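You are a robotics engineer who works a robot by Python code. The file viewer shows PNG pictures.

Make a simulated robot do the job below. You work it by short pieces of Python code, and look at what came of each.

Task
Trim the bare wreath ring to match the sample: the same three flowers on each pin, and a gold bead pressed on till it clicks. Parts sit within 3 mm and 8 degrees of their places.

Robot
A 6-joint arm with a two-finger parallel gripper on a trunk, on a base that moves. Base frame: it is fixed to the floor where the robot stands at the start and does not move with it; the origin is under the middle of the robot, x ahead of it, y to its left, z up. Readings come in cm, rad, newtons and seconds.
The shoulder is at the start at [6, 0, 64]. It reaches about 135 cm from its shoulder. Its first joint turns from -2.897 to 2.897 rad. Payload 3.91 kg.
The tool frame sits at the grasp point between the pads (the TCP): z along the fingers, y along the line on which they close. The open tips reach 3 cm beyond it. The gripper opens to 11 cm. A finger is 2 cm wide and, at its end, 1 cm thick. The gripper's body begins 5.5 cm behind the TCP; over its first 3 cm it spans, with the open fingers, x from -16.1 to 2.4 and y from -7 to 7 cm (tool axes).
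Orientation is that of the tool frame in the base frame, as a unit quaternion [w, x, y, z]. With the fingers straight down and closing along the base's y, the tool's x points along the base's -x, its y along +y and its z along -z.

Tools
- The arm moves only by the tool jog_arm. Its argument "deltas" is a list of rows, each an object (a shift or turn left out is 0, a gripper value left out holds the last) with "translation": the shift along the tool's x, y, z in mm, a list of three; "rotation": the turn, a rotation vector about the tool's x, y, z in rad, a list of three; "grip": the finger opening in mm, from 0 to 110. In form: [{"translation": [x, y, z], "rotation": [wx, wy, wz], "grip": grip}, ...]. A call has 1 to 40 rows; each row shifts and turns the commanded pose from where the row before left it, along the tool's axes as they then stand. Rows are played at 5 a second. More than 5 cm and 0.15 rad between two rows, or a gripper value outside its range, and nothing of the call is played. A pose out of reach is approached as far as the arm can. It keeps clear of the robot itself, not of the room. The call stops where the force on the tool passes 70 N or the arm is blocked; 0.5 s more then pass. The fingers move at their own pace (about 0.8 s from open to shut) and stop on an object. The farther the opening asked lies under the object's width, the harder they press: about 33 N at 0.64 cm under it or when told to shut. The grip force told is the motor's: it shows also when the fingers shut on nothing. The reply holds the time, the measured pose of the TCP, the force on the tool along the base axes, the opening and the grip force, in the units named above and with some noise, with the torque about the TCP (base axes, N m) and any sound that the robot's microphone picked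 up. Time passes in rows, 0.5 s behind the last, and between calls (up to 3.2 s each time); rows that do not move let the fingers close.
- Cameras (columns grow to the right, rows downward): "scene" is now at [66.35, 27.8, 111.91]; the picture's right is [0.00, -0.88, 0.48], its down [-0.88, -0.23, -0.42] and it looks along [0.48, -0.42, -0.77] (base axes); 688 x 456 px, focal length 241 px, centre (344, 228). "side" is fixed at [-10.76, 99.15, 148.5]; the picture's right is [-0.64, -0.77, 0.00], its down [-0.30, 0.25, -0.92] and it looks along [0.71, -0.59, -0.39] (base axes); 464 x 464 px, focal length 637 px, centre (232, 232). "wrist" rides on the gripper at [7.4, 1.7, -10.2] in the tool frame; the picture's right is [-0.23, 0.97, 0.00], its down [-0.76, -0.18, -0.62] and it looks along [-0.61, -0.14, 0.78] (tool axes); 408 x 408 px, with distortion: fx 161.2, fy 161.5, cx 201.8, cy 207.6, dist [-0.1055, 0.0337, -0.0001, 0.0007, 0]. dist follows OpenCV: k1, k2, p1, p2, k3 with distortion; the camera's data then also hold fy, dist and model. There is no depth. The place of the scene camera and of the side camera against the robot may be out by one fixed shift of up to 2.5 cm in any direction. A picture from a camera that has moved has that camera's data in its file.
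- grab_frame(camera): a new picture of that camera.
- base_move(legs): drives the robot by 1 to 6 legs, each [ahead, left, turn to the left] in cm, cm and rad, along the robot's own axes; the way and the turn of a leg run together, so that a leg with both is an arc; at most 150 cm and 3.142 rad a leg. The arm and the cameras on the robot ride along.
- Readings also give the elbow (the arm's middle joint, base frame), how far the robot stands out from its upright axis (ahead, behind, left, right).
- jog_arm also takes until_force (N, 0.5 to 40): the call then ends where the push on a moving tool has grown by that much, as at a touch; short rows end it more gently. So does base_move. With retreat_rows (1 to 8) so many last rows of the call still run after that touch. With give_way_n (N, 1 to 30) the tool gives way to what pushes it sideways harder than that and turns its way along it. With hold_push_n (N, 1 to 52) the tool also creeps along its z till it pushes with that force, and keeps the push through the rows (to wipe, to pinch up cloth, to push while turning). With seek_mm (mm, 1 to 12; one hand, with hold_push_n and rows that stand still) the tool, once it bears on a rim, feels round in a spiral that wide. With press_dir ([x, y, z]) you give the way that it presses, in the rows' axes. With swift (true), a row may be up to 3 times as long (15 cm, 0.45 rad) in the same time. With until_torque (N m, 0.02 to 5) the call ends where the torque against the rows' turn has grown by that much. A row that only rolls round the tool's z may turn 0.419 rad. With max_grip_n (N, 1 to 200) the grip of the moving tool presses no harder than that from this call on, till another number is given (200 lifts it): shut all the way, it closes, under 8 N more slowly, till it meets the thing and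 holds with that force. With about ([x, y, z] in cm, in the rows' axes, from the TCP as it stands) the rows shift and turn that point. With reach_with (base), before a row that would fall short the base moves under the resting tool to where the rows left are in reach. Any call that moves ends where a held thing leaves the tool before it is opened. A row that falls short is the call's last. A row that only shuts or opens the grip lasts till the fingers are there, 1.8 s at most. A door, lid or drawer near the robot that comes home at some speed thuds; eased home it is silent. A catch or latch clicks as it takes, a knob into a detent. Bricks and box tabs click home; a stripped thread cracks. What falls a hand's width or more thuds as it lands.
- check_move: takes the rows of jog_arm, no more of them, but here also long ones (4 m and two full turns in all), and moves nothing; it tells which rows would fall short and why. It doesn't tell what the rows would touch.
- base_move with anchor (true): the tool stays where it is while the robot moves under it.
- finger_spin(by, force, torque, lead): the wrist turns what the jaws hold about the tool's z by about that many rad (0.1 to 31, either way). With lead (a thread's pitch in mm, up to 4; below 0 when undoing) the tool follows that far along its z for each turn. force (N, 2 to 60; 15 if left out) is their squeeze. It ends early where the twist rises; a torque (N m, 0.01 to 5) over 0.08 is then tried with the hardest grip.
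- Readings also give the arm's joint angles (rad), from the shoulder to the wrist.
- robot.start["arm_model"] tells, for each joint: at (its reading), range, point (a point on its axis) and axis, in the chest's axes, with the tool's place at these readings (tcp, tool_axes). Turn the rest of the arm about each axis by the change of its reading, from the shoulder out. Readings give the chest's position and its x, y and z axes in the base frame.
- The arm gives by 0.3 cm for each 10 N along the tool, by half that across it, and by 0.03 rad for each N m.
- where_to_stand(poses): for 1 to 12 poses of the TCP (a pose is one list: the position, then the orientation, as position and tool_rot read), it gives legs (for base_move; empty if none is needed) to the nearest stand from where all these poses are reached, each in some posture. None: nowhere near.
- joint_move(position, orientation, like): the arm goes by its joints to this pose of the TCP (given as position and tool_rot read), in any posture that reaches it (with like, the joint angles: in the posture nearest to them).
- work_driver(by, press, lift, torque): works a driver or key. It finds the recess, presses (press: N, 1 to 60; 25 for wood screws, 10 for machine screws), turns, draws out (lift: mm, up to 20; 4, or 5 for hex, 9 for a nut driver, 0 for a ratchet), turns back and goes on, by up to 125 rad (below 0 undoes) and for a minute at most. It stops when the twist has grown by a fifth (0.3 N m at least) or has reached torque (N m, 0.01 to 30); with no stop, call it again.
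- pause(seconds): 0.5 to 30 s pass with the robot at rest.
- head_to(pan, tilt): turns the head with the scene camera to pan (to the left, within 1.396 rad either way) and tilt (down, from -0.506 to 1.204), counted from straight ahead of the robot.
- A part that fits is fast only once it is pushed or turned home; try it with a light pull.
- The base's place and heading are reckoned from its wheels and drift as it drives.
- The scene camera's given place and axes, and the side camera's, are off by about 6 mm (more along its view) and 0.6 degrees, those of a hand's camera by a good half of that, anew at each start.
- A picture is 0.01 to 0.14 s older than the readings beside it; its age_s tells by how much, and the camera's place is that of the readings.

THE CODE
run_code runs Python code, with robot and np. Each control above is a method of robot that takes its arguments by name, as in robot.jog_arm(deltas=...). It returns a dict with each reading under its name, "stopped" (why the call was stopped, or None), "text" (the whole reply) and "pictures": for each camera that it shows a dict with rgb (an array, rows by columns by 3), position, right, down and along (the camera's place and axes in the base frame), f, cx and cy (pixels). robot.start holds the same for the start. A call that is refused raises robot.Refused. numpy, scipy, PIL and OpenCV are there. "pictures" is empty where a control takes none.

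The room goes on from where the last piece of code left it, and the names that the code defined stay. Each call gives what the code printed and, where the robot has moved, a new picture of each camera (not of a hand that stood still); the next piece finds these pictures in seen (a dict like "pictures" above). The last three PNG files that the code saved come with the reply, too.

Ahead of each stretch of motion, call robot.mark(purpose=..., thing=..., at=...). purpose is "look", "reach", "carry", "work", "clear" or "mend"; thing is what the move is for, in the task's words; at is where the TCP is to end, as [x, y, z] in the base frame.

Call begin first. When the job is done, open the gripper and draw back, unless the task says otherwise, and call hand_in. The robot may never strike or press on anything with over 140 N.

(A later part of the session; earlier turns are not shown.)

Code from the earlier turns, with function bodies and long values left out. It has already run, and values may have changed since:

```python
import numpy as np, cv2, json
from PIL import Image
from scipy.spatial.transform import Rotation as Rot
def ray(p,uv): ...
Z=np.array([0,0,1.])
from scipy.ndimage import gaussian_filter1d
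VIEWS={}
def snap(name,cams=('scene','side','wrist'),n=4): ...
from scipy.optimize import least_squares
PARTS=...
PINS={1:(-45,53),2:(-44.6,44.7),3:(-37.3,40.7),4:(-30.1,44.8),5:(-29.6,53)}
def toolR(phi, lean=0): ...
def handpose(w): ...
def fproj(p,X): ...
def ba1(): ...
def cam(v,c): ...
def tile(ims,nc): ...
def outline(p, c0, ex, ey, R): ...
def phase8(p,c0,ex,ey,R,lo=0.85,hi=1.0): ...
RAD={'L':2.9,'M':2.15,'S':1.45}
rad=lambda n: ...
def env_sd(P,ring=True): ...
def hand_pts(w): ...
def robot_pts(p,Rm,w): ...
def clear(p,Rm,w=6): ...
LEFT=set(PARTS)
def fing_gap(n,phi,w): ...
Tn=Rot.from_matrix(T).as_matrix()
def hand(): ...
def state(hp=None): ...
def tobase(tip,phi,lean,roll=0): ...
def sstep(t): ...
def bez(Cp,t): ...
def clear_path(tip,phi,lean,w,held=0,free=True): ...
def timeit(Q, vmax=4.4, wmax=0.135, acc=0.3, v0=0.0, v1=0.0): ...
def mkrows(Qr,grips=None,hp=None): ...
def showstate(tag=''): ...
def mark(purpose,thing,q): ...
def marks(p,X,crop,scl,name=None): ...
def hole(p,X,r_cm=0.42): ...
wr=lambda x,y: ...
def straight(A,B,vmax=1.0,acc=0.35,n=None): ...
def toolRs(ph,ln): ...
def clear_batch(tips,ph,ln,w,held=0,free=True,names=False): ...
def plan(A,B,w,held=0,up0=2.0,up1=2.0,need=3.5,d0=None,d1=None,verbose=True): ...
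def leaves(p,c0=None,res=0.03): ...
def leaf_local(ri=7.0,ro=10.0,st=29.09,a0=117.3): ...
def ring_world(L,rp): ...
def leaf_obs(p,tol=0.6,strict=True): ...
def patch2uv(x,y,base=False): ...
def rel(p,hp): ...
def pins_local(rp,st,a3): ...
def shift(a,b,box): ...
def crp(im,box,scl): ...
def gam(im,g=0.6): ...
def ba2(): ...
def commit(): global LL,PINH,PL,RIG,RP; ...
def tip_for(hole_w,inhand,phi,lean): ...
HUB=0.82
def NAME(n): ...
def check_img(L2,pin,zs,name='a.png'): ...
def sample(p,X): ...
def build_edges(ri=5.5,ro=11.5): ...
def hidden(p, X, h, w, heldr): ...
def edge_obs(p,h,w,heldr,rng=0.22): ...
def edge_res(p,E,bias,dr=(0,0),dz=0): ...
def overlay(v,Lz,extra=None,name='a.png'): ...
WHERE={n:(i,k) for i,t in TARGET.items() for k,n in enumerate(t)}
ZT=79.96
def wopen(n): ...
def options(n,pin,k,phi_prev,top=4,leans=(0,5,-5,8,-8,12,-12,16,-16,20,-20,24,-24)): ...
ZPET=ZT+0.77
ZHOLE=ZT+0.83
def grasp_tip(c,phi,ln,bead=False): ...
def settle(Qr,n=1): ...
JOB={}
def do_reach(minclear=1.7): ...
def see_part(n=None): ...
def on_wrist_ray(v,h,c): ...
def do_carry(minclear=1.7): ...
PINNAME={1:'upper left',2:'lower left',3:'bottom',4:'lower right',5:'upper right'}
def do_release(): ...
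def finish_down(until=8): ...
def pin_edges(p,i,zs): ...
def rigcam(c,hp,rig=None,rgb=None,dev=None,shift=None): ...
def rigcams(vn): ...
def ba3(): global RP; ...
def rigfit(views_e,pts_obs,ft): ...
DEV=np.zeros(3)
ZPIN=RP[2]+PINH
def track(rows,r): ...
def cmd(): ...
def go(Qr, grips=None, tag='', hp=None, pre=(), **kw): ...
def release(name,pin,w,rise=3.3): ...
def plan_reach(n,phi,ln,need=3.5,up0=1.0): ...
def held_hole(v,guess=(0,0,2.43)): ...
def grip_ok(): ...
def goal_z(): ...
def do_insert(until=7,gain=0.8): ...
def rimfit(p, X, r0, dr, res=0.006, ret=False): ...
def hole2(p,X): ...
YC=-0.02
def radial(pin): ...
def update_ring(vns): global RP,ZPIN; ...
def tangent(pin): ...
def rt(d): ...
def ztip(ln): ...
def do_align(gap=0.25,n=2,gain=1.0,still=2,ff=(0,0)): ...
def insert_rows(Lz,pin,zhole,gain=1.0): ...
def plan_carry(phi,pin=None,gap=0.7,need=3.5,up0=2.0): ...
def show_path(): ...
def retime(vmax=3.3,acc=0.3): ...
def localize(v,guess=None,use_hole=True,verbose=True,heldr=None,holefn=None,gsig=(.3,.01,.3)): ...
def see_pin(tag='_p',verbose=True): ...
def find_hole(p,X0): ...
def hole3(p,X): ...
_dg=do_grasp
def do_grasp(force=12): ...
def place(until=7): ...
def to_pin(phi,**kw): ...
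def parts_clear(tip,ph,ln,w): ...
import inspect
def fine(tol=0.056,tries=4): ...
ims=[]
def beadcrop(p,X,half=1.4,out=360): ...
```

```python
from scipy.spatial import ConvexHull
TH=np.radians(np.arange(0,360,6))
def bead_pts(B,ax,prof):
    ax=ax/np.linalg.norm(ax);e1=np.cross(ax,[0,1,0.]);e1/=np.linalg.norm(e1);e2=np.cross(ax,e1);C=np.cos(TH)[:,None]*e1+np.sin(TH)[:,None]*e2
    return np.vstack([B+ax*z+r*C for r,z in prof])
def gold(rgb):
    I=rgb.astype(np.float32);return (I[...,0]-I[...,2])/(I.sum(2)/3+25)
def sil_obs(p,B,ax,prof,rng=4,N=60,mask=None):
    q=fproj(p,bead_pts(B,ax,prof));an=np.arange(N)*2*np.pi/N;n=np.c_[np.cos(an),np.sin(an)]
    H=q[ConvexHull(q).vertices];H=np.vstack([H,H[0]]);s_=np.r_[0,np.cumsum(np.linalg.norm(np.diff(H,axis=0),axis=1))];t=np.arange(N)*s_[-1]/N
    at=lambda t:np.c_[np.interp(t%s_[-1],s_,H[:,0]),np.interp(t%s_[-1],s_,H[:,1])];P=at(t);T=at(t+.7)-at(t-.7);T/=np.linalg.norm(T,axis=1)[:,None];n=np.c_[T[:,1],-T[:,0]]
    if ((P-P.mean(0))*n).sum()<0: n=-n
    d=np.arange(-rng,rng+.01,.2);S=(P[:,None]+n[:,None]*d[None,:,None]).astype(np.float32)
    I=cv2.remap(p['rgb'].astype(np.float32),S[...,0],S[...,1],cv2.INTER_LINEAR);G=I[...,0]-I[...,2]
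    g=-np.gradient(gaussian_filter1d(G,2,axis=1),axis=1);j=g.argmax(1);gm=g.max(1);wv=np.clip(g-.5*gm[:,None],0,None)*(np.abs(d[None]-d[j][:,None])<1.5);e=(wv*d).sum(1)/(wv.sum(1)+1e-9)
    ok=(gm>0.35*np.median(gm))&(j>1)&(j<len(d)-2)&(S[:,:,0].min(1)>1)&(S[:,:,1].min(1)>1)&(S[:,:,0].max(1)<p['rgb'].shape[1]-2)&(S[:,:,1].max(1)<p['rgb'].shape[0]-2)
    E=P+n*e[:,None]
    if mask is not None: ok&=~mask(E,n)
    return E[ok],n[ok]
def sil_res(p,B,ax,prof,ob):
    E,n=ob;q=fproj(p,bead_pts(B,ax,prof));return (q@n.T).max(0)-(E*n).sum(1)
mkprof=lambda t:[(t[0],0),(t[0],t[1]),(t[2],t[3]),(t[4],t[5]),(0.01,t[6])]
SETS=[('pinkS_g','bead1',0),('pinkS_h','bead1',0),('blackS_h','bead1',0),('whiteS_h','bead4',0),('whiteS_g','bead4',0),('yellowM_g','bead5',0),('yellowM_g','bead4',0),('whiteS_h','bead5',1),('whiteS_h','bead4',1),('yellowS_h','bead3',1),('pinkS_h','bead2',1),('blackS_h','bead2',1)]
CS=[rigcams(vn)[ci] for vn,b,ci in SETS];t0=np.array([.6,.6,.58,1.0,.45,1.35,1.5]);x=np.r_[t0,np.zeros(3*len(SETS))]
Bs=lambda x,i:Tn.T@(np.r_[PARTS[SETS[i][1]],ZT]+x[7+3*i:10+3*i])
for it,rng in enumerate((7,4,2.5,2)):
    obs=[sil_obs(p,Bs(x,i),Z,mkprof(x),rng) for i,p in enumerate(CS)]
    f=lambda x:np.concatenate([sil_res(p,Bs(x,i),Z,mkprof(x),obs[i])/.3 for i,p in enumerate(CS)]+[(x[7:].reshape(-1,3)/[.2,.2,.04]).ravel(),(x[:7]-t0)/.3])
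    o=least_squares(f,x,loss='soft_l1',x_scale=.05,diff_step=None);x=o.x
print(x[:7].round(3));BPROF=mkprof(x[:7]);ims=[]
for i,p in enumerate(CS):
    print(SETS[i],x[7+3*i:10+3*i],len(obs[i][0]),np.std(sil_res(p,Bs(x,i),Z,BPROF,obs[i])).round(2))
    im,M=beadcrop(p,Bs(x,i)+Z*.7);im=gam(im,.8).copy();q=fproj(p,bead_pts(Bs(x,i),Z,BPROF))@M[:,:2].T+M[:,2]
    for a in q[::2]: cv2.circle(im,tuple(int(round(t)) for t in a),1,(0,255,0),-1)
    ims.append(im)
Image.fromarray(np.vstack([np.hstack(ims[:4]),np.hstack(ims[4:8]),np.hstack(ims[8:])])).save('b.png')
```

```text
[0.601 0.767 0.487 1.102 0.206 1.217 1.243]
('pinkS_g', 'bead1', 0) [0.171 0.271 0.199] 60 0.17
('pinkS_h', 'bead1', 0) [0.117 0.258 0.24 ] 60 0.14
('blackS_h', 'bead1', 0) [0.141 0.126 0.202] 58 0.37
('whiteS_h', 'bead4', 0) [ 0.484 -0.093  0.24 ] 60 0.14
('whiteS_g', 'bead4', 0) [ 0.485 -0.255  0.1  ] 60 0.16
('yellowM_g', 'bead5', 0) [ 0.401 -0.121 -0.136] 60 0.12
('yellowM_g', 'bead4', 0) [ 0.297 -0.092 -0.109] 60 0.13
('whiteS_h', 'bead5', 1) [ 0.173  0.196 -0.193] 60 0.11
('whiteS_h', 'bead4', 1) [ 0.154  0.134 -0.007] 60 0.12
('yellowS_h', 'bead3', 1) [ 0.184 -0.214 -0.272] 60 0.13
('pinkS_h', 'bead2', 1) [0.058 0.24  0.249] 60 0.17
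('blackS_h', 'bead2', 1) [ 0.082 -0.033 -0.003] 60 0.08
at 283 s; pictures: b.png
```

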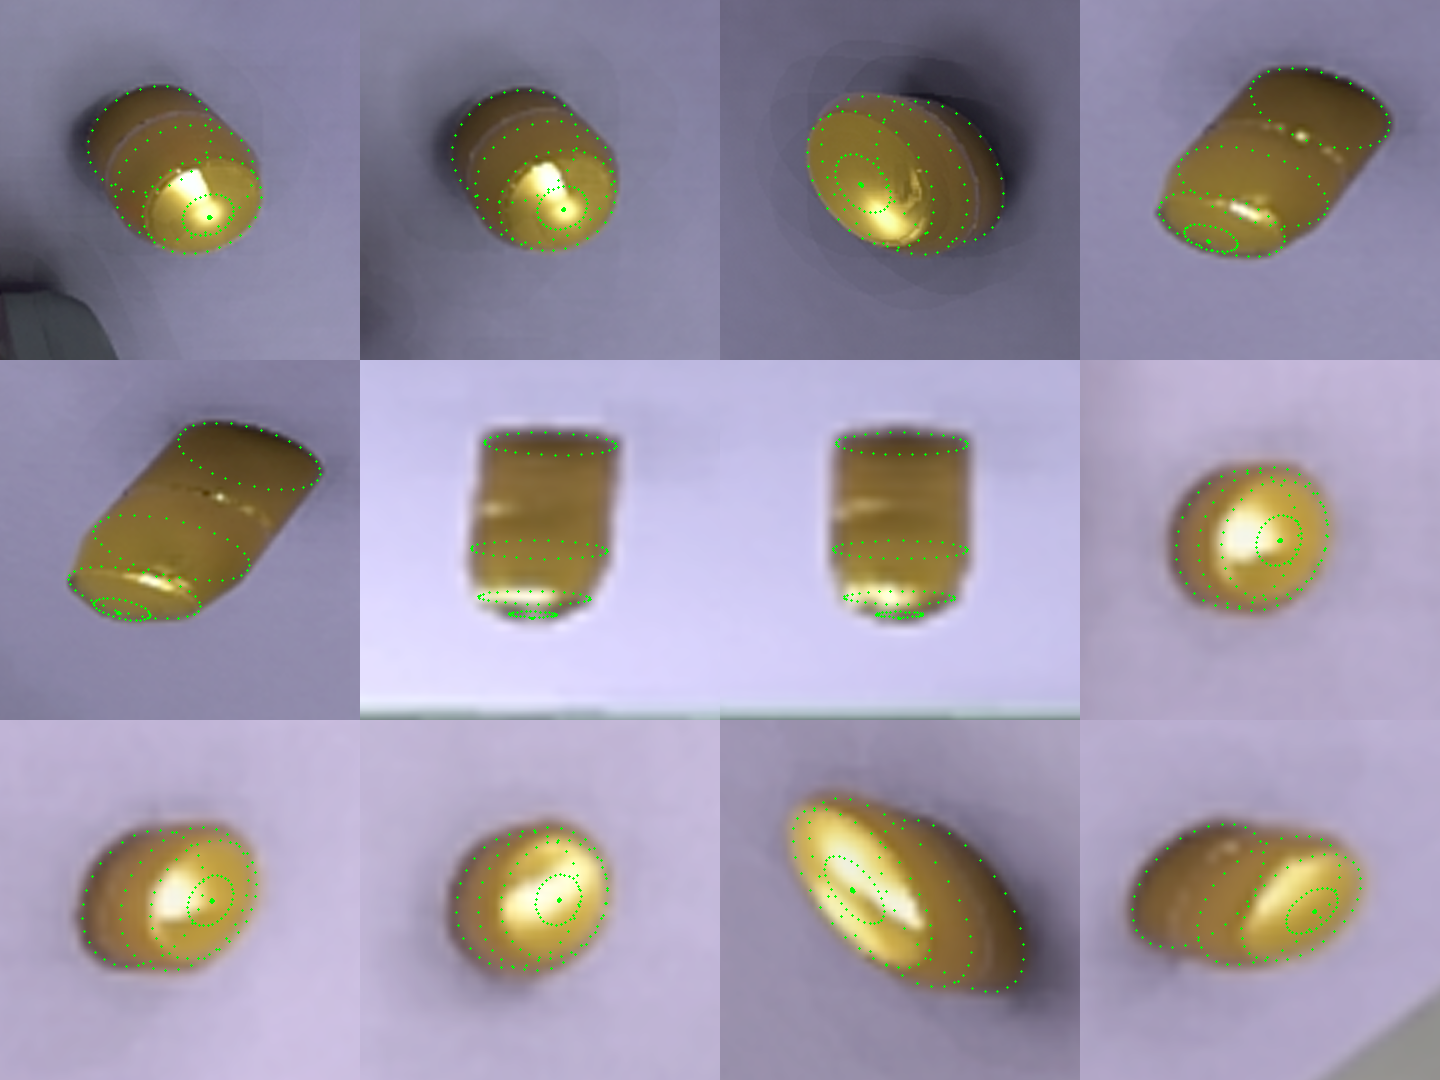

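```python
x=np.r_[x[:7],(x[7:].reshape(-1,3)*[1,1,0]).ravel(),0,0];Bs=lambda x,i:Tn.T@(np.r_[PARTS[SETS[i][1]],ZT]+x[7+3*i:10+3*i])
for it,rng in enumerate((5,3,2.5,2)):
    obs=[sil_obs(p,Bs(x,i),Z,mkprof(x),rng) for i,p in enumerate(CS)]
    f=lambda x:np.concatenate([(sil_res(p,Bs(x,i),Z,mkprof(x),obs[i])-x[-2+SETS[i][2]])/.6 for i,p in enumerate(CS)]+[(x[7:-2].reshape(-1,3)/[.3,.3,.02]).ravel(),(x[:7]-t0)/.5,x[-2:]])
    o=least_squares(f,x,x_scale=.05);x=o.x
print(x[:7].round(3),x[-2:]);BPROF=mkprof(x[:7]);BBIAS=x[-2:].copy();ims=[]
for i,p in enumerate(CS):
    print(SETS[i],x[7+3*i:10+3*i],len(obs[i][0]),(np.sqrt(np.mean((sil_res(p,Bs(x,i),Z,BPROF,obs[i])-BBIAS[SETS[i][2]])**2))).round(2))
    im,M=beadcrop(p,Bs(x,i)+Z*.7);im=gam(im,.8).copy();q=fproj(p,bead_pts(Bs(x,i),Z,BPROF))@M[:,:2].T+M[:,2]
    for a in q[::2]: cv2.circle(im,tuple(int(round(t)) for t in a),1,(0,255,0),-1)
    ims.append(im)
Image.fromarray(np.vstack([np.hstack(ims[:4]),np.hstack(ims[4:8])])).save('b.png')
```

```text
[0.642 0.813 0.513 1.155 0.258 1.251 1.277] [0.537 0.479]
('pinkS_g', 'bead1', 0) [0.177 0.126 0.005] 60 0.11
('pinkS_h', 'bead1', 0) [0.123 0.121 0.01 ] 60 0.1
('blackS_h', 'bead1', 0) [ 0.068  0.028 -0.026] 58 0.26
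('whiteS_h', 'bead4', 0) [0.142 0.136 0.033] 60 0.2
('whiteS_g', 'bead4', 0) [ 0.245 -0.096 -0.011] 60 0.14
('yellowM_g', 'bead5', 0) [-0.518 -0.003 -0.044] 60 0.16
('yellowM_g', 'bead4', 0) [-0.492 -0.093 -0.034] 60 0.12
('whiteS_h', 'bead5', 1) [ 0.172  0.121 -0.002] 60 0.11
('whiteS_h', 'bead4', 1) [0.155 0.117 0.001] 60 0.1
('yellowS_h', 'bead3', 1) [ 0.23  -0.123 -0.004] 60 0.12
('pinkS_h', 'bead2', 1) [0.143 0.11  0.005] 60 0.18
('blackS_h', 'bead2', 1) [ 0.106 -0.019  0.002] 60 0.08
at 283 s; pictures: b.png
```

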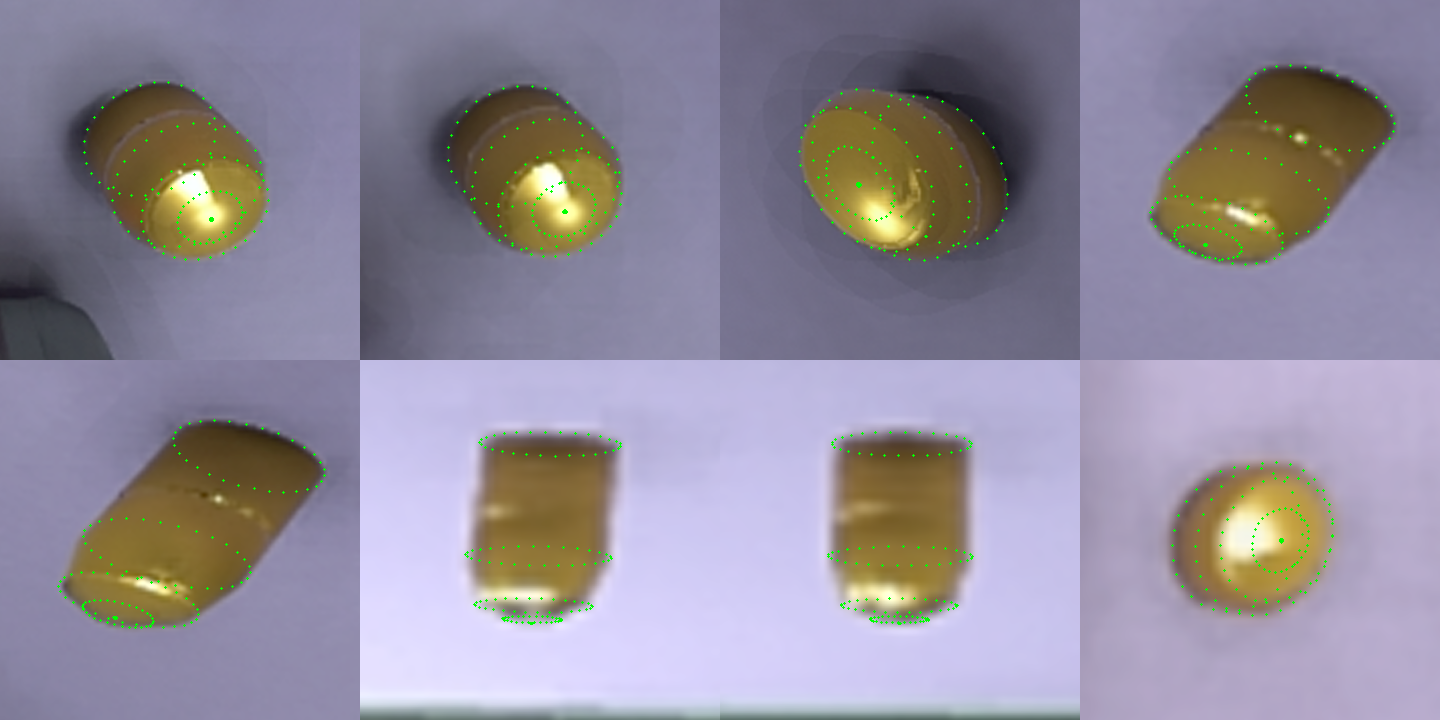

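```python
rad=lambda n: 0.63 if n.startswith('bead') else RAD[n[-1]]
def wopen(n): return 2*rad(n)*(1 if n.startswith('bead') else .924)+(1.3 if not n.startswith('bead') else 1.05)
PARTS['bead1']=(PARTS['bead1'][0]+.1,PARTS['bead1'][1]+.08);PARTS['bead4']=(PARTS['bead4'][0]+.12,PARTS['bead4'][1]+.06);PARTS['bead5']=(PARTS['bead5'][0]+.12,PARTS['bead5'][1]+.06)
PARTS['bead3']=(PARTS['bead3'][0]+.15,PARTS['bead3'][1]-.08);PARTS['bead2']=(PARTS['bead2'][0]+.1,PARTS['bead2'][1]+.03)
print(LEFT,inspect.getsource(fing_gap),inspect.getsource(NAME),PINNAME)
for n in ('bead5','bead4'):
    for pin in (5,1,4):
        print(n,pin,options(n,pin,3,state()[1],3))
for n in ('bead1','bead2','bead3'):
    for pin in (2,3,4):
        print(n,pin,options(n,pin,3,0,3))
```

```text
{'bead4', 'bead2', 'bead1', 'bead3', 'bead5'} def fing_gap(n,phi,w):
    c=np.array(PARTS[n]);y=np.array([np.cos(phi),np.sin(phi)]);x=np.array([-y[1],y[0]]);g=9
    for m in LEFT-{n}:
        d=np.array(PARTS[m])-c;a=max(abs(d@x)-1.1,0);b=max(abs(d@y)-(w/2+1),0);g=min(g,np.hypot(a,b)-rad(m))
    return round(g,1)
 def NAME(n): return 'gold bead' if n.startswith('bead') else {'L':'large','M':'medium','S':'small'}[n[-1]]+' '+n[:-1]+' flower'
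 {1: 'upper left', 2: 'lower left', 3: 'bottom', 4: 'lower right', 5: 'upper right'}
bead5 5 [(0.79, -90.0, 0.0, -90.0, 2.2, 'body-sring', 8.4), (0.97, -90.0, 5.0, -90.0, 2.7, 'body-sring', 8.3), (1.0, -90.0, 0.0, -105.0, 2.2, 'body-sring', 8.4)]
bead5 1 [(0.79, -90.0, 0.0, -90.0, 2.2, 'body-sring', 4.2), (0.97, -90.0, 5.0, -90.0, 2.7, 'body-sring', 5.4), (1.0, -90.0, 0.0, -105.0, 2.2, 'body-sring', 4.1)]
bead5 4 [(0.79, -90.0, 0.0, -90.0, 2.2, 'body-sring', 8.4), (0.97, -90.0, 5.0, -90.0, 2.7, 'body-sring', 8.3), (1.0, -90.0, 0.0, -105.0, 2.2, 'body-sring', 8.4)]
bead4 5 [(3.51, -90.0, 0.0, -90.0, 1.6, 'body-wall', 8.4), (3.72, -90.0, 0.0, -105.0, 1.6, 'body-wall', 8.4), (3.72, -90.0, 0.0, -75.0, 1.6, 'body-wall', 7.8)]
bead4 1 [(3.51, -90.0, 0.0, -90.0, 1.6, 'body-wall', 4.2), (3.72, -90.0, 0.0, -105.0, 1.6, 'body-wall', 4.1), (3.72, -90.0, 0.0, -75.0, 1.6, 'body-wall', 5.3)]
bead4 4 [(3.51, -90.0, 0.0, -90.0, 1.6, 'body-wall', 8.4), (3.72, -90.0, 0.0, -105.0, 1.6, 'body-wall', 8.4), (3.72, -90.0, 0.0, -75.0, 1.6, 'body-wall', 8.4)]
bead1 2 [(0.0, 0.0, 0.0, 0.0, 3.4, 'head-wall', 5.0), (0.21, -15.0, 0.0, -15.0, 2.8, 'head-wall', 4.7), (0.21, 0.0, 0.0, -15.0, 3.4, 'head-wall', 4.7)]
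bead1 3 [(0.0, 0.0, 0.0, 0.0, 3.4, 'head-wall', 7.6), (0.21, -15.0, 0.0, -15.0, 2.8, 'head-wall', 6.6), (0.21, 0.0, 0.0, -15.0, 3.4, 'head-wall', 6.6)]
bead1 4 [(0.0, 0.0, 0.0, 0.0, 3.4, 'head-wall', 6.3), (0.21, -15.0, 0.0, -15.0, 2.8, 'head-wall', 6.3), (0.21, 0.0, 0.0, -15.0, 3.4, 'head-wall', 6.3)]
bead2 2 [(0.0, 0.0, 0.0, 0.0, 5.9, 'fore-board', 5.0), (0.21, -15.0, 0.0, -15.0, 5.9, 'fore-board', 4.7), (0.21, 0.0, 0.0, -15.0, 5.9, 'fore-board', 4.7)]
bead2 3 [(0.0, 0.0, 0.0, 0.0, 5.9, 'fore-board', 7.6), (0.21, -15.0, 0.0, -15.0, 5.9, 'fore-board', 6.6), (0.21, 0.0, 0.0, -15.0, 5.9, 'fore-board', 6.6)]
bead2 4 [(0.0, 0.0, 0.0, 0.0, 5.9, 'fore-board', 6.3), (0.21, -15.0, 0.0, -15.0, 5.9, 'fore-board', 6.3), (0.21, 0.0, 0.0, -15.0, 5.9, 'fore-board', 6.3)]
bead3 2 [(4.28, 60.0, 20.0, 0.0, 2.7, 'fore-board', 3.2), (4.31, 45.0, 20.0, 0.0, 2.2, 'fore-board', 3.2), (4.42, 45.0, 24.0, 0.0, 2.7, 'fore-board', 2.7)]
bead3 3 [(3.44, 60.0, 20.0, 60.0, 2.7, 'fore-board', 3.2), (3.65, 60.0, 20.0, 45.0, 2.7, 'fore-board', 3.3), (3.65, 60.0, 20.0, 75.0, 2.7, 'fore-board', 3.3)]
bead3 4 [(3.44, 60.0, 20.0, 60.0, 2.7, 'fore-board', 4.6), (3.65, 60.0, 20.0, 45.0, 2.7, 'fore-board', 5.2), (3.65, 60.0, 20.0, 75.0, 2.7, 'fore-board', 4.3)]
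at 283 s; pictures: none, as the robot has not moved
```

```python
update_ring(['whiteS_p','whiteS_a','whiteS_r'])
WHERE.update(bead5=(5,3),bead4=(1,3),bead1=(2,3),bead2=(3,3),bead3=(4,3))
def finger_mask(p,h,w):
    polys=[]
    for s in (1,-1):
        P=np.array([[x_,YC+s*y_,z_] for x_ in(-1.02,1.02) for y_,z_ in((w/2,3),(w/2+1,3),(w/2,-2),(w/2+1.5,-2))]);q=fproj(p,h[0]+h[1].apply(P)).astype(np.float32);polys.append(cv2.convexHull(q))
    return polys
def occluded(p,h,w,B,ax):
    # edge points whose line of sight to the bead passes through a finger
    o=h[1].inv().apply(p['position']-h[0]);c=h[1].inv().apply(B+ax*.6-h[0])
    def f(E,n):
        out=[]
        for q in E+n*1.0:
            d=h[1].inv().apply(ray(p,q)[1]);t=(c-o)@d;S=o+np.outer(np.linspace(t-4,t,41),d);y=np.abs(S[:,1]-YC)
            out.append(bool(((np.abs(S[:,0])<1.05)&(y>w/2-.02)&(y<w/2+1.5)&(S[:,2]<3.03)).any()))
        return np.array(out)
    return f
def bead_img(cs,B,ax,obs,name='b.png'):
    ims=[]
    for p,ob in zip(cs,obs):
        im,M=beadcrop(p,B+ax*.5,2.0,560);im=gam(im,.8).copy();q=fproj(p,bead_pts(B,ax,BPROF));q=q[ConvexHull(q).vertices]@M[:,:2].T+M[:,2]
        cv2.polylines(im,[np.round(q).astype(np.int32)],True,(0,255,0),1)
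        for a in ob[0]@M[:,:2].T+M[:,2]: cv2.circle(im,tuple(int(round(t)) for t in a),2,(255,0,0),-1)
        ims.append(im)
    Image.fromarray(np.hstack(ims)).save(name)
def fit_bead(cs,h,w,B0,ax,sig,rngs=(6,3,2,2),obsfn=None,bias=None,bsig=.15,tilt=0):
    # sig: prior on the shift in the tool's axes
    x=np.zeros(6);b0=BBIAS if bias is None else np.array(bias);yv=h[1].apply([0,1,0]);Bx=lambda x:B0+h[1].apply(x[:3]);Ax=lambda x:Rot.from_rotvec(yv*x[5]).apply(ax)
    for rng in rngs:
        obs=[(obsfn or sil_obs)(p,Bx(x),Ax(x),BPROF,rng*k,mask=occluded(p,h,w,Bx(x),Ax(x))) for p,k in zip(cs,(1,.6))]
        rs=lambda x:[sil_res(p,Bx(x),Ax(x),BPROF,ob)-b0[j]-x[3+j] for j,(p,ob) in enumerate(zip(cs,obs))]
        def f(x):
            r=np.concatenate(rs(x))/.35;r=np.sign(r)*np.sqrt(np.log1p(r*r));return np.r_[r*.6,x[:3]/sig,x[3:5]/bsig,x[5]/max(tilt,1e-4)]
        x=least_squares(f,x,x_scale=[.05,.05,.05,.2,.2,.02]).x
    bead_img(cs,Bx(x),Ax(x),obs)
    return Bx(x),x,[(len(r),round(float(np.median(np.abs(r))*1.48),2)) if len(r) else (0,0) for r in rs(x)]
def see_bead():
    n=JOB['n'];v=snap(n+'_h',('scene','wrist'),4);h=handpose(v['wrist']);cs=[rigcam(c,h,rgb=v[c]['rgb'],dev=DEV) for c in('scene','wrist')]
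    B,x,fit=fit_bead(cs,h,v['r']['grip_width'],Tn.T@np.r_[PARTS[n],ZT],Z,np.array([.4,.4,.3]),rngs=(9,5,3,2));c=Tn@B
    print('bead',c-np.r_[PARTS[n],ZT],'bias',x[3:5],fit);JOB.update(c=c+[0,0,ZHOLE-ZT],h=h,e=[0,0])
for ln in (0,3): print(ln,parts_clear(grasp_tip(PARTS['bead5'],np.radians(-90),np.radians(ln),True),np.radians(-90),np.radians(ln),2.3),fing_gap('bead5',np.radians(-90),2.31))
for ph in (-75,-80): print(ph,parts_clear(grasp_tip(PARTS['bead5'],np.radians(ph),0,True),np.radians(ph),0,2.3),fing_gap('bead5',np.radians(ph),2.31))
plan_reach('bead5',-90,0);show_path()
```

```text
ring moved [-0.006  0.144] 0.0007626918645482496
0 {'fing-board': 2.8, 'body-sring': 2.2, 'body-sflow': 2.9} 0.5
3 {'fing-board': 2.8, 'body-sring': 2.6, 'body-sflow': 2.9} 0.5
-75 {'wcam-board': 2.5, 'fing-board': 2.8, 'body-sring': 2.9, 'body-sflow': 2.8} 0.4
-80 {'wcam-board': 3.2, 'fing-board': 2.8, 'body-sring': 2.6, 'body-sflow': 2.7} 0.5
plan: L 36 ends 2.3 2.4 min 2.3 fing-ring at 0 mid 5.8 all 2.2 body-sring top 93.5
15 rows; every row is in reach
[-29.1  53.7  87.4] [-67.   7.] 7.0 head-instr
[-29.6  54.   89.3] [-67.   7.] 7.7 head-instr
[-31.5  55.4  91.5] [-68.   7.] 8.3 head-instr
[-34.7  57.6  93. ] [-71.   6.] 9.0 head-instr
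[-38.1  60.1  93.5] [-74.   5.] 9.8 head-instr
[-41.6  62.5  93.2] [-78.   4.] 10.5 wcam-sflow
[-44.9  64.9  92.2] [-82.   2.] 8.0 fing-sflow
[-48.1  67.1  90.5] [-86.   1.] 5.7 fing-sflow
[-50.8  69.1  88.4] [-88.   1.] 4.9 body-sflow
[-52.6  70.3  86.1] [-90.   0.] 3.9 body-sring
[-53.4  70.9  84. ] [-90.   0.] 2.6 body-sring
[-53.4  70.9  82.6] [-90.   0.] 2.2 body-sring
[-53.4  70.9  82. ] [-90.   0.] 2.2 body-sring
[-53.4  70.9  82. ] [-90.   0.] 2.2 body-sring
[-53.4  70.9  82. ] [-90.   0.] 2.2 body-sring
at 283 s; pictures: scene, wrist, side
```

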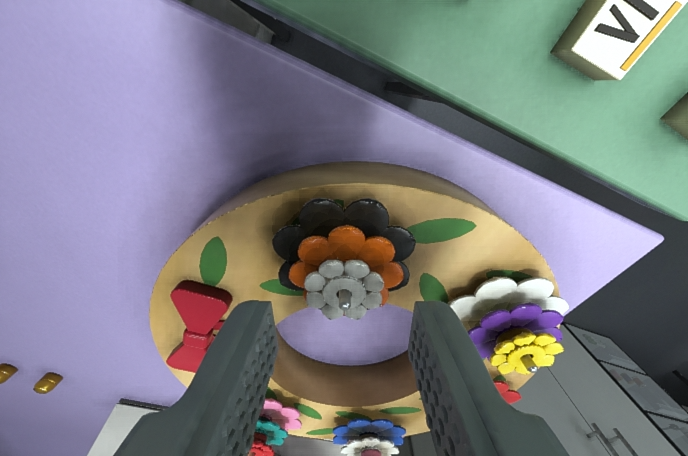

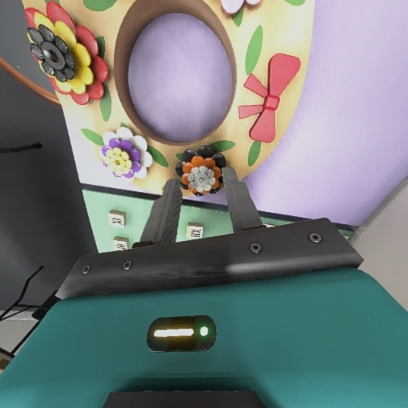

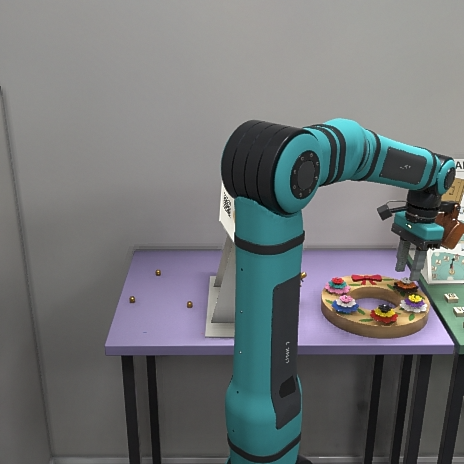

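```python
do_reach();see_bead()
```

```text
reach t 286.1 tip [-53.273  70.896  81.987] err [ 0.151 -0.021 -0.053] ang [ 0.14 -0.19  0.08] F [0.7, 0.1, -0.2] w 2.32 gf 0.0 stop None {'mean force': [-0.07, -0.35, -0.39]}
bead [ 0.201 -0.074 -0.019] bias [-0.123 -0.276] [(60, 0.1), (60, 0.08)]
at 286 s; pictures: scene, wrist, side, b.png
```

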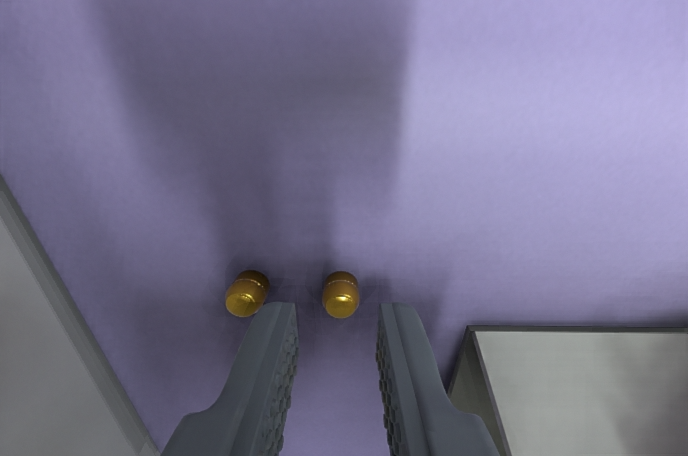

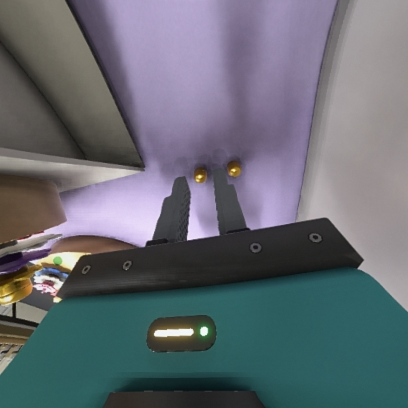

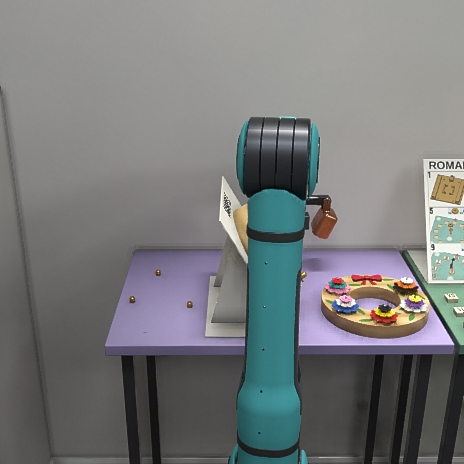

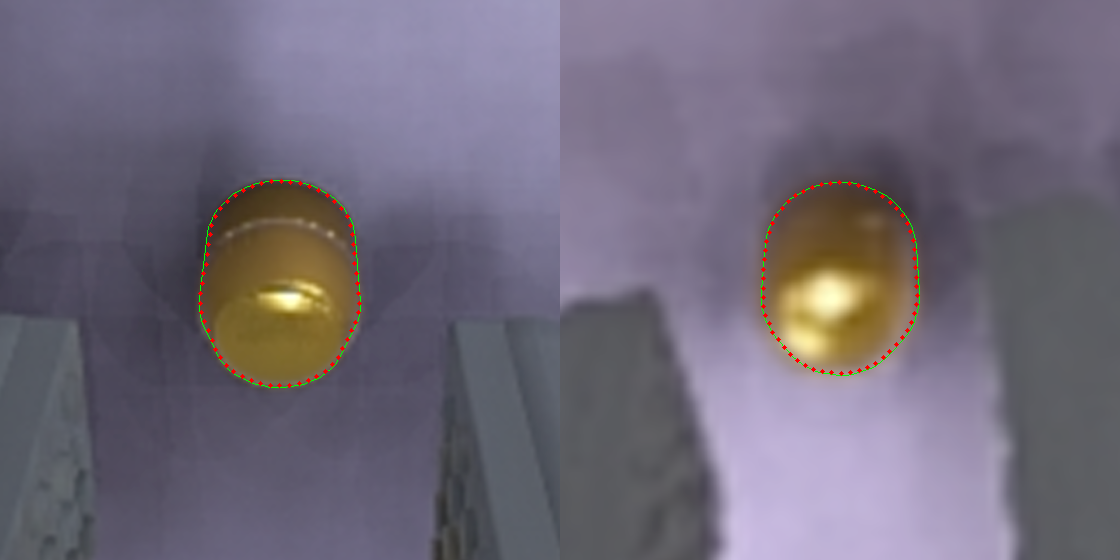

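```python
def grasp_bead():
    n=JOB['n'];_dg(40);v=VIEWS[n+'_g'];h=handpose(v['wrist']);cs=[rigcam(c,h,rgb=v[c]['rgb'],dev=DEV) for c in('scene','wrist')];w=v['r']['grip_width']
    ih=JOB['inhand'].copy();ih[1]=YC;B0=h[0]+h[1].apply(ih)-Z*HUB
    B,x,fit=fit_bead(cs,h,w,B0,Z,np.array([.3,.03,.3]),rngs=(8,4,2,2),bias=BBIAS-[.12,.2],tilt=0)
    JOB['inhand']=h[1].inv().apply(B+Z*HUB-h[0]);JOB['axh']=h[1].inv().apply(Z);print('in hand',JOB['inhand'],'expected',ih,'bottom z',(Tn@B)[2],'bias',x[3:5],fit,'w',w)
grasp_bead()
```

```text
grasp t 287.7 tip [-53.215  70.845  80.331] err [0.008 0.003 0.033] ang [-0.33  0.07  0.19] F [-0.2, -0.4, -0.3] w 1.2 gf 33.3 stop None {'mean force': [-0.11, 0.12, 0.17]}
in hand [0.041 0.012 2.606] expected [-0.001 -0.02   2.55 ] bottom z 79.90467900476048 bias [-0.065 -0.128] [(35, 0.08), (27, 0.1)] w 1.2
at 288 s; pictures: scene, wrist, side, g.png, b.png
```

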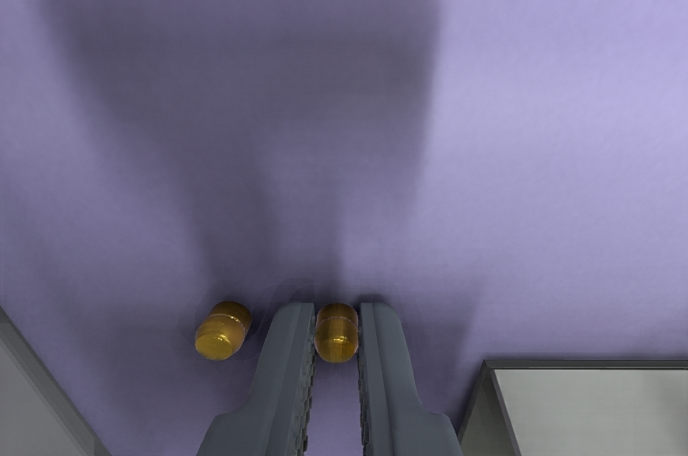

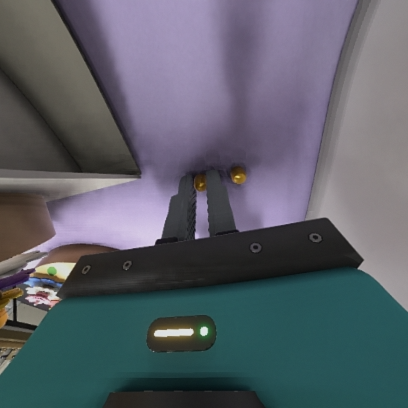

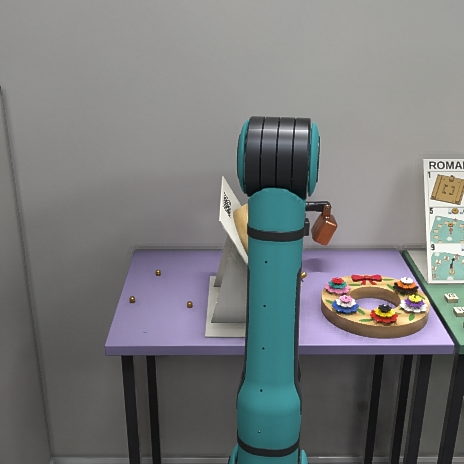

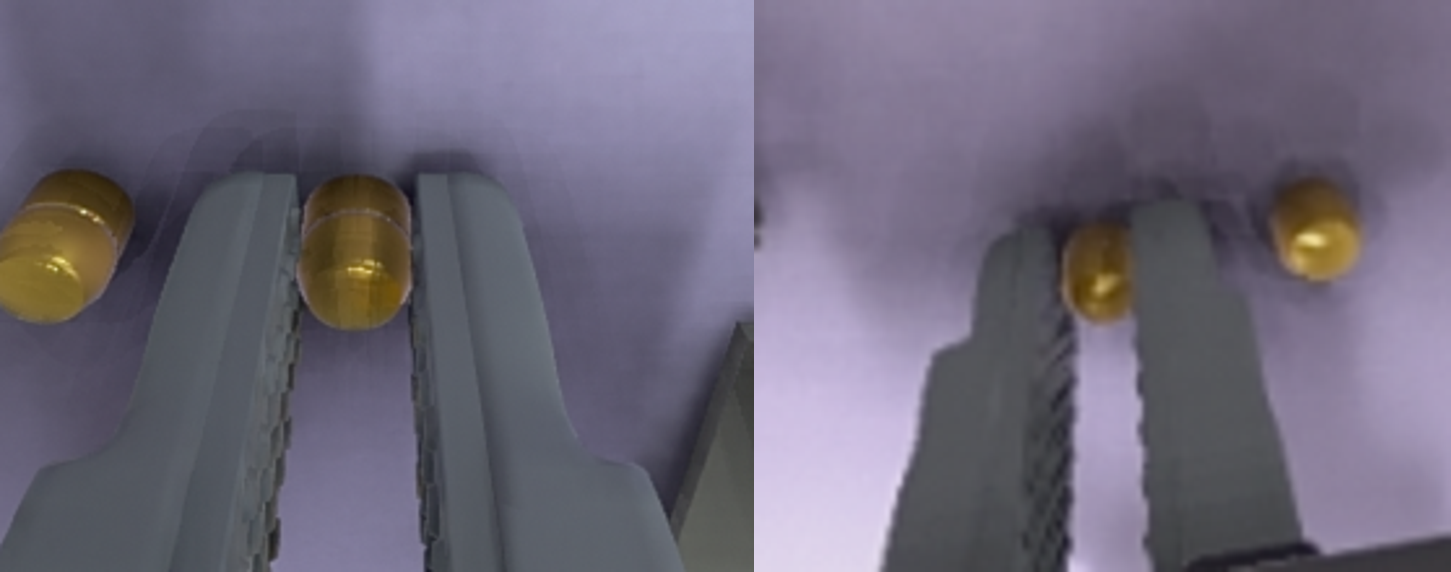

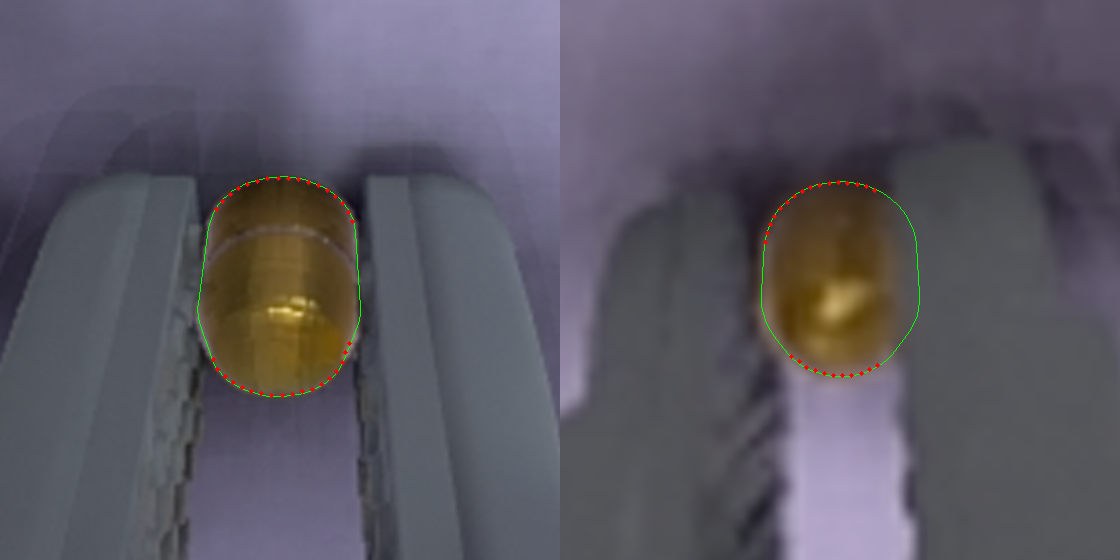

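```python
def sil_obs2(p,B,ax,prof,rng=2,N=60,mask=None):
    q=fproj(p,bead_pts(B,ax,prof));H=q[ConvexHull(q).vertices];H=np.vstack([H,H[0]]);s_=np.r_[0,np.cumsum(np.linalg.norm(np.diff(H,axis=0),axis=1))];t=np.arange(N)*s_[-1]/N
    at=lambda t:np.c_[np.interp(t%s_[-1],s_,H[:,0]),np.interp(t%s_[-1],s_,H[:,1])];P=at(t);T=at(t+.7)-at(t-.7);T/=np.linalg.norm(T,axis=1)[:,None];n=np.c_[T[:,1],-T[:,0]]
    if ((P-P.mean(0))*n).sum()<0: n=-n
    d=np.arange(-rng-.6,rng+.61,.2);S=(P[:,None]+n[:,None]*d[None,:,None]).astype(np.float32)
    I=cv2.remap(p['rgb'].astype(np.float32),S[...,0],S[...,1],cv2.INTER_LINEAR);g=np.linalg.norm(np.gradient(gaussian_filter1d(I,1.5,axis=1),axis=1),axis=2)
    j=g.argmax(1);gm=g.max(1);wv=np.clip(g-.6*gm[:,None],0,None)*(np.abs(d[None]-d[j][:,None])<1.1);e=(wv*d).sum(1)/(wv.sum(1)+1e-9)
    ok=(gm>1.5)&(j>1)&(j<len(d)-2);E=P+n*e[:,None]
    if mask is not None: ok&=~mask(E,n)
    return E[ok],n[ok]
def see_bead_pin(tag='_p',verbose=True):
    n=JOB['n'];v=snap(n+tag,('scene','wrist'),4);ih=JOB['inhand'].copy();ih[1]=YC;Lz=localize(v,ih,use_hole=False,verbose=verbose,gsig=(.003,.003,.003));h=Lz['h'];ax=h[1].apply(JOB['axh'])
    B0=h[0]+h[1].apply(ih)-ax*HUB;B,x,fit=fit_bead(Lz['cs'],h,v['r']['grip_width'],B0,ax,np.array([.04,.02,.04]),rngs=(2.2,1.6,1.4),obsfn=sil_obs2,bias=(.2,.1),bsig=.3)
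    Lz['inhand']=h[1].inv().apply(B+ax*HUB-h[0]);Lz['hole']=Tn@(B+Z*HUB);JOB['Lz']=Lz;JOB['off']=Lz['hole']-[*PINS[JOB['pin']],ZPIN+HUB]
    print('bead-pin',JOB['off'],'shift in hand',x[:3],'bias',x[3:5],fit,'tilt',np.degrees((Tn@ax)[:2]));overlay(v,Lz)
plan_carry(-90);do_carry();see_bead_pin()
```

```text
plan: L 37 ends 2.3 5.0 min 2.3 body-sring at 0 mid 6.5 all 2.2 body-sring top 94.1
16 rows; every row is in reach
carry t 291.0 tip [-28.926  53.756  87.037] err [0.048 0.075 0.053] ang [-0.09 -0.05  0.01] F [0.7, -0.1, 0.1] w 1.2 gf 32.9 stop None {'mean force': [0.06, 0.3, -0.36]}
loc: d [0.053 0.002 0.04 ] mrad [ 1.4 -0.1  0.4] dev [-0.016 -0.033  0.041] in hand [ 0.041 -0.02   2.606] fit [(182, 0.58), (175, 0.56)]
bead-pin [0.029 0.071 0.772] shift in hand [-0.041 -0.001  0.021] bias [ 0.09  -0.231] [(32, 0.31), (27, 0.2)] tilt [ 0.136 -0.126]
at 291 s; pictures: scene, wrist, side, b.png, a.png
```

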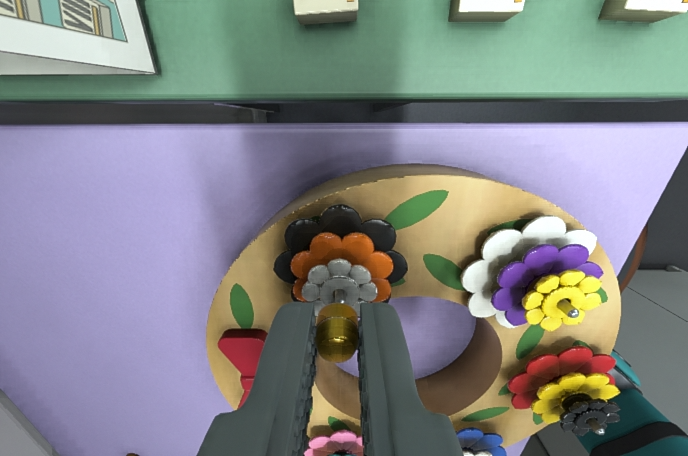

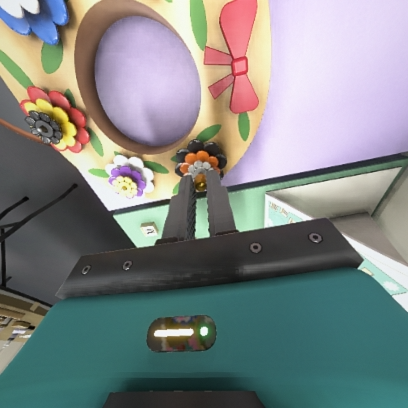

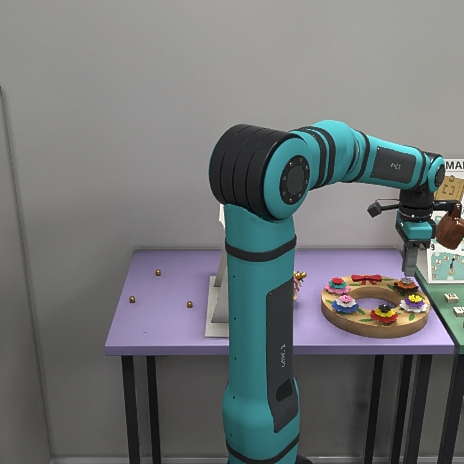

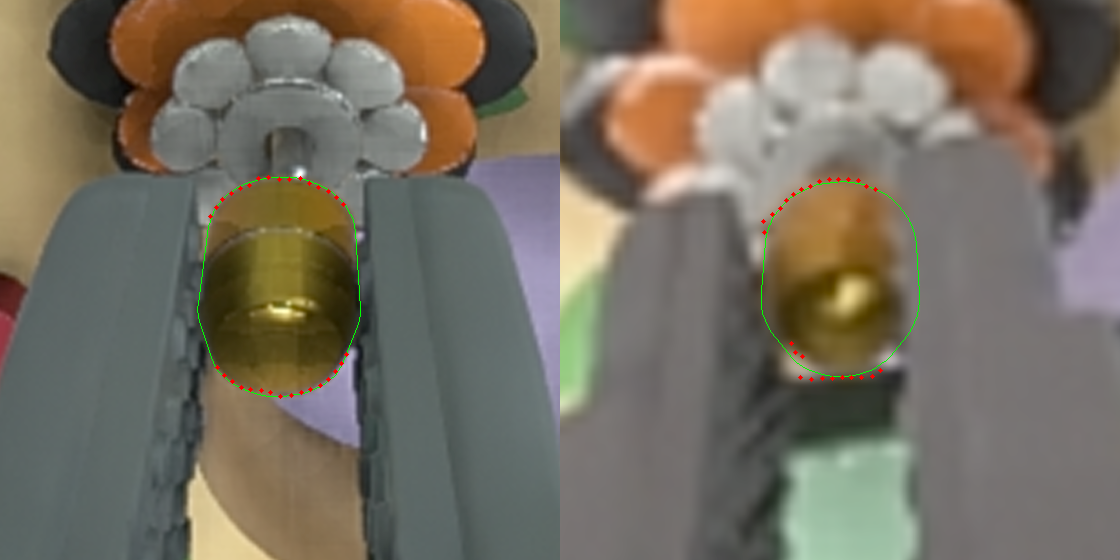

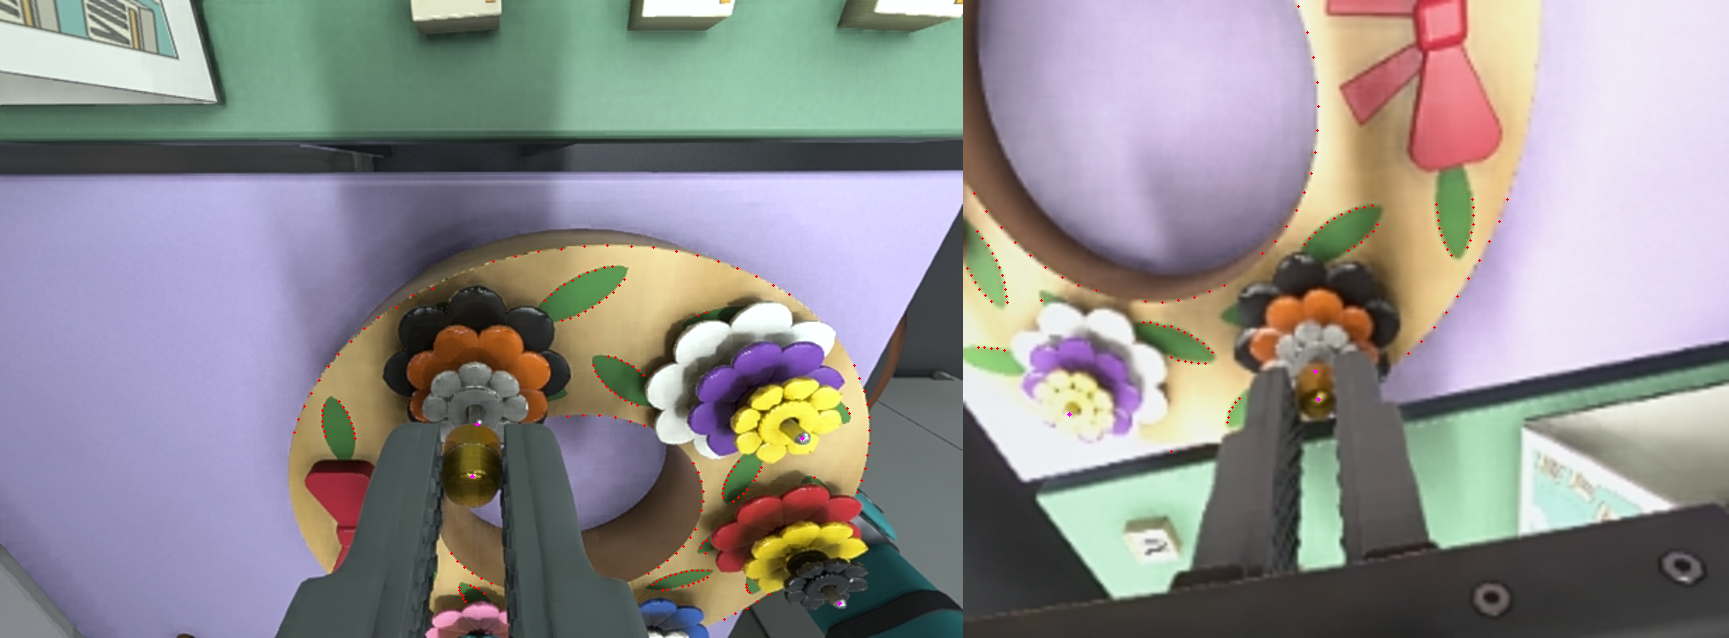

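```python
def wrist_obs():
    v=VIEWS[JOB['n']+'_g'];h=handpose(v['wrist']);p=rigcam('wrist',h,rgb=v['wrist']['rgb']);ax=h[1].apply(JOB['axh']);B=h[0]+h[1].apply(JOB['inhand'])-ax*HUB
    JOB['wob']=sil_obs(p,B,ax,BPROF,1.4,mask=occluded(p,h,v['r']['grip_width'],B,ax))
wrist_obs()
def obs_mix(p,*a,**k): return JOB['wob'] if 'dist' in p else sil_obs2(p,*a,**k)
def see_bead_pin(tag='_p',verbose=True,v=None,sig=(.04,.02,.04)):
    n=JOB['n'];v=v or snap(n+tag,('scene','wrist'),4);ih=JOB['inhand'].copy();ih[1]=YC;Lz=localize(v,ih,use_hole=False,verbose=verbose,gsig=(.003,.003,.003));h=Lz['h'];ax=h[1].apply(JOB['axh'])
    B0=h[0]+h[1].apply(ih)-ax*HUB;B,x,fit=fit_bead(Lz['cs'],h,v['r']['grip_width'],B0,ax,np.array(sig),rngs=(2.2,1.6,1.4),obsfn=obs_mix,bias=(.25,.2),bsig=.3)
    Lz['inhand']=h[1].inv().apply(B+ax*HUB-h[0]);Lz['hole']=Tn@(B+Z*HUB);JOB['Lz']=Lz;JOB['off']=Lz['hole']-[*PINS[JOB['pin']],ZPIN+HUB]
    print('bead-pin',JOB['off'],'shift in hand',x[:3],'bias',x[3:5],fit,'tilt',np.degrees((Tn@ax)[:2]));overlay(v,Lz)
def align_bead(gap=0.22,n=2,gain=1.0,ff=(0,0)):
    Lz=JOB['Lz'];A=state(Lz['h']);d=np.r_[-JOB['off'][:2]*gain+ff[0]*radial(JOB['pin'])+ff[1]*tangent(JOB['pin']),gap-JOB['off'][2]]
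    r=go(settle(straight(A,(A[0]+d,A[1],A[2]),n=n),2),None,'align',hp=Lz['h']);assert r['stopped'] is None
    see_bead_pin('_a',False)
see_bead_pin(v=VIEWS['bead5_p']);align_bead()
```

```text
loc: d [0.053 0.002 0.04 ] mrad [ 1.4 -0.1  0.4] dev [-0.016 -0.033  0.041] in hand [ 0.041 -0.02   2.606] fit [(182, 0.58), (175, 0.56)]
bead-pin [0.008 0.073 0.753] shift in hand [-0.02   0.001  0.04 ] bias [-0.031 -0.044] [(32, 0.31), (27, 0.17)] tilt [ 0.136 -0.126]
align t 291.9 tip [-29.055  53.624  86.385] err [-0.171 -0.058 -0.159] ang [ 0.03 -0.05  0.04] F [0.6, -0.2, -0.5] w 1.2 gf 32.8 stop None {'mean force': [0.35, -0.03, -0.04]}
bead-pin [-0.141  0.024  0.098] shift in hand [-0.027  0.005  0.046] bias [-0.402 -0.062] [(32, 0.22), (27, 0.13)] tilt [ 0.132 -0.092]
at 292 s; pictures: scene, wrist, side, b.png, a.png
```

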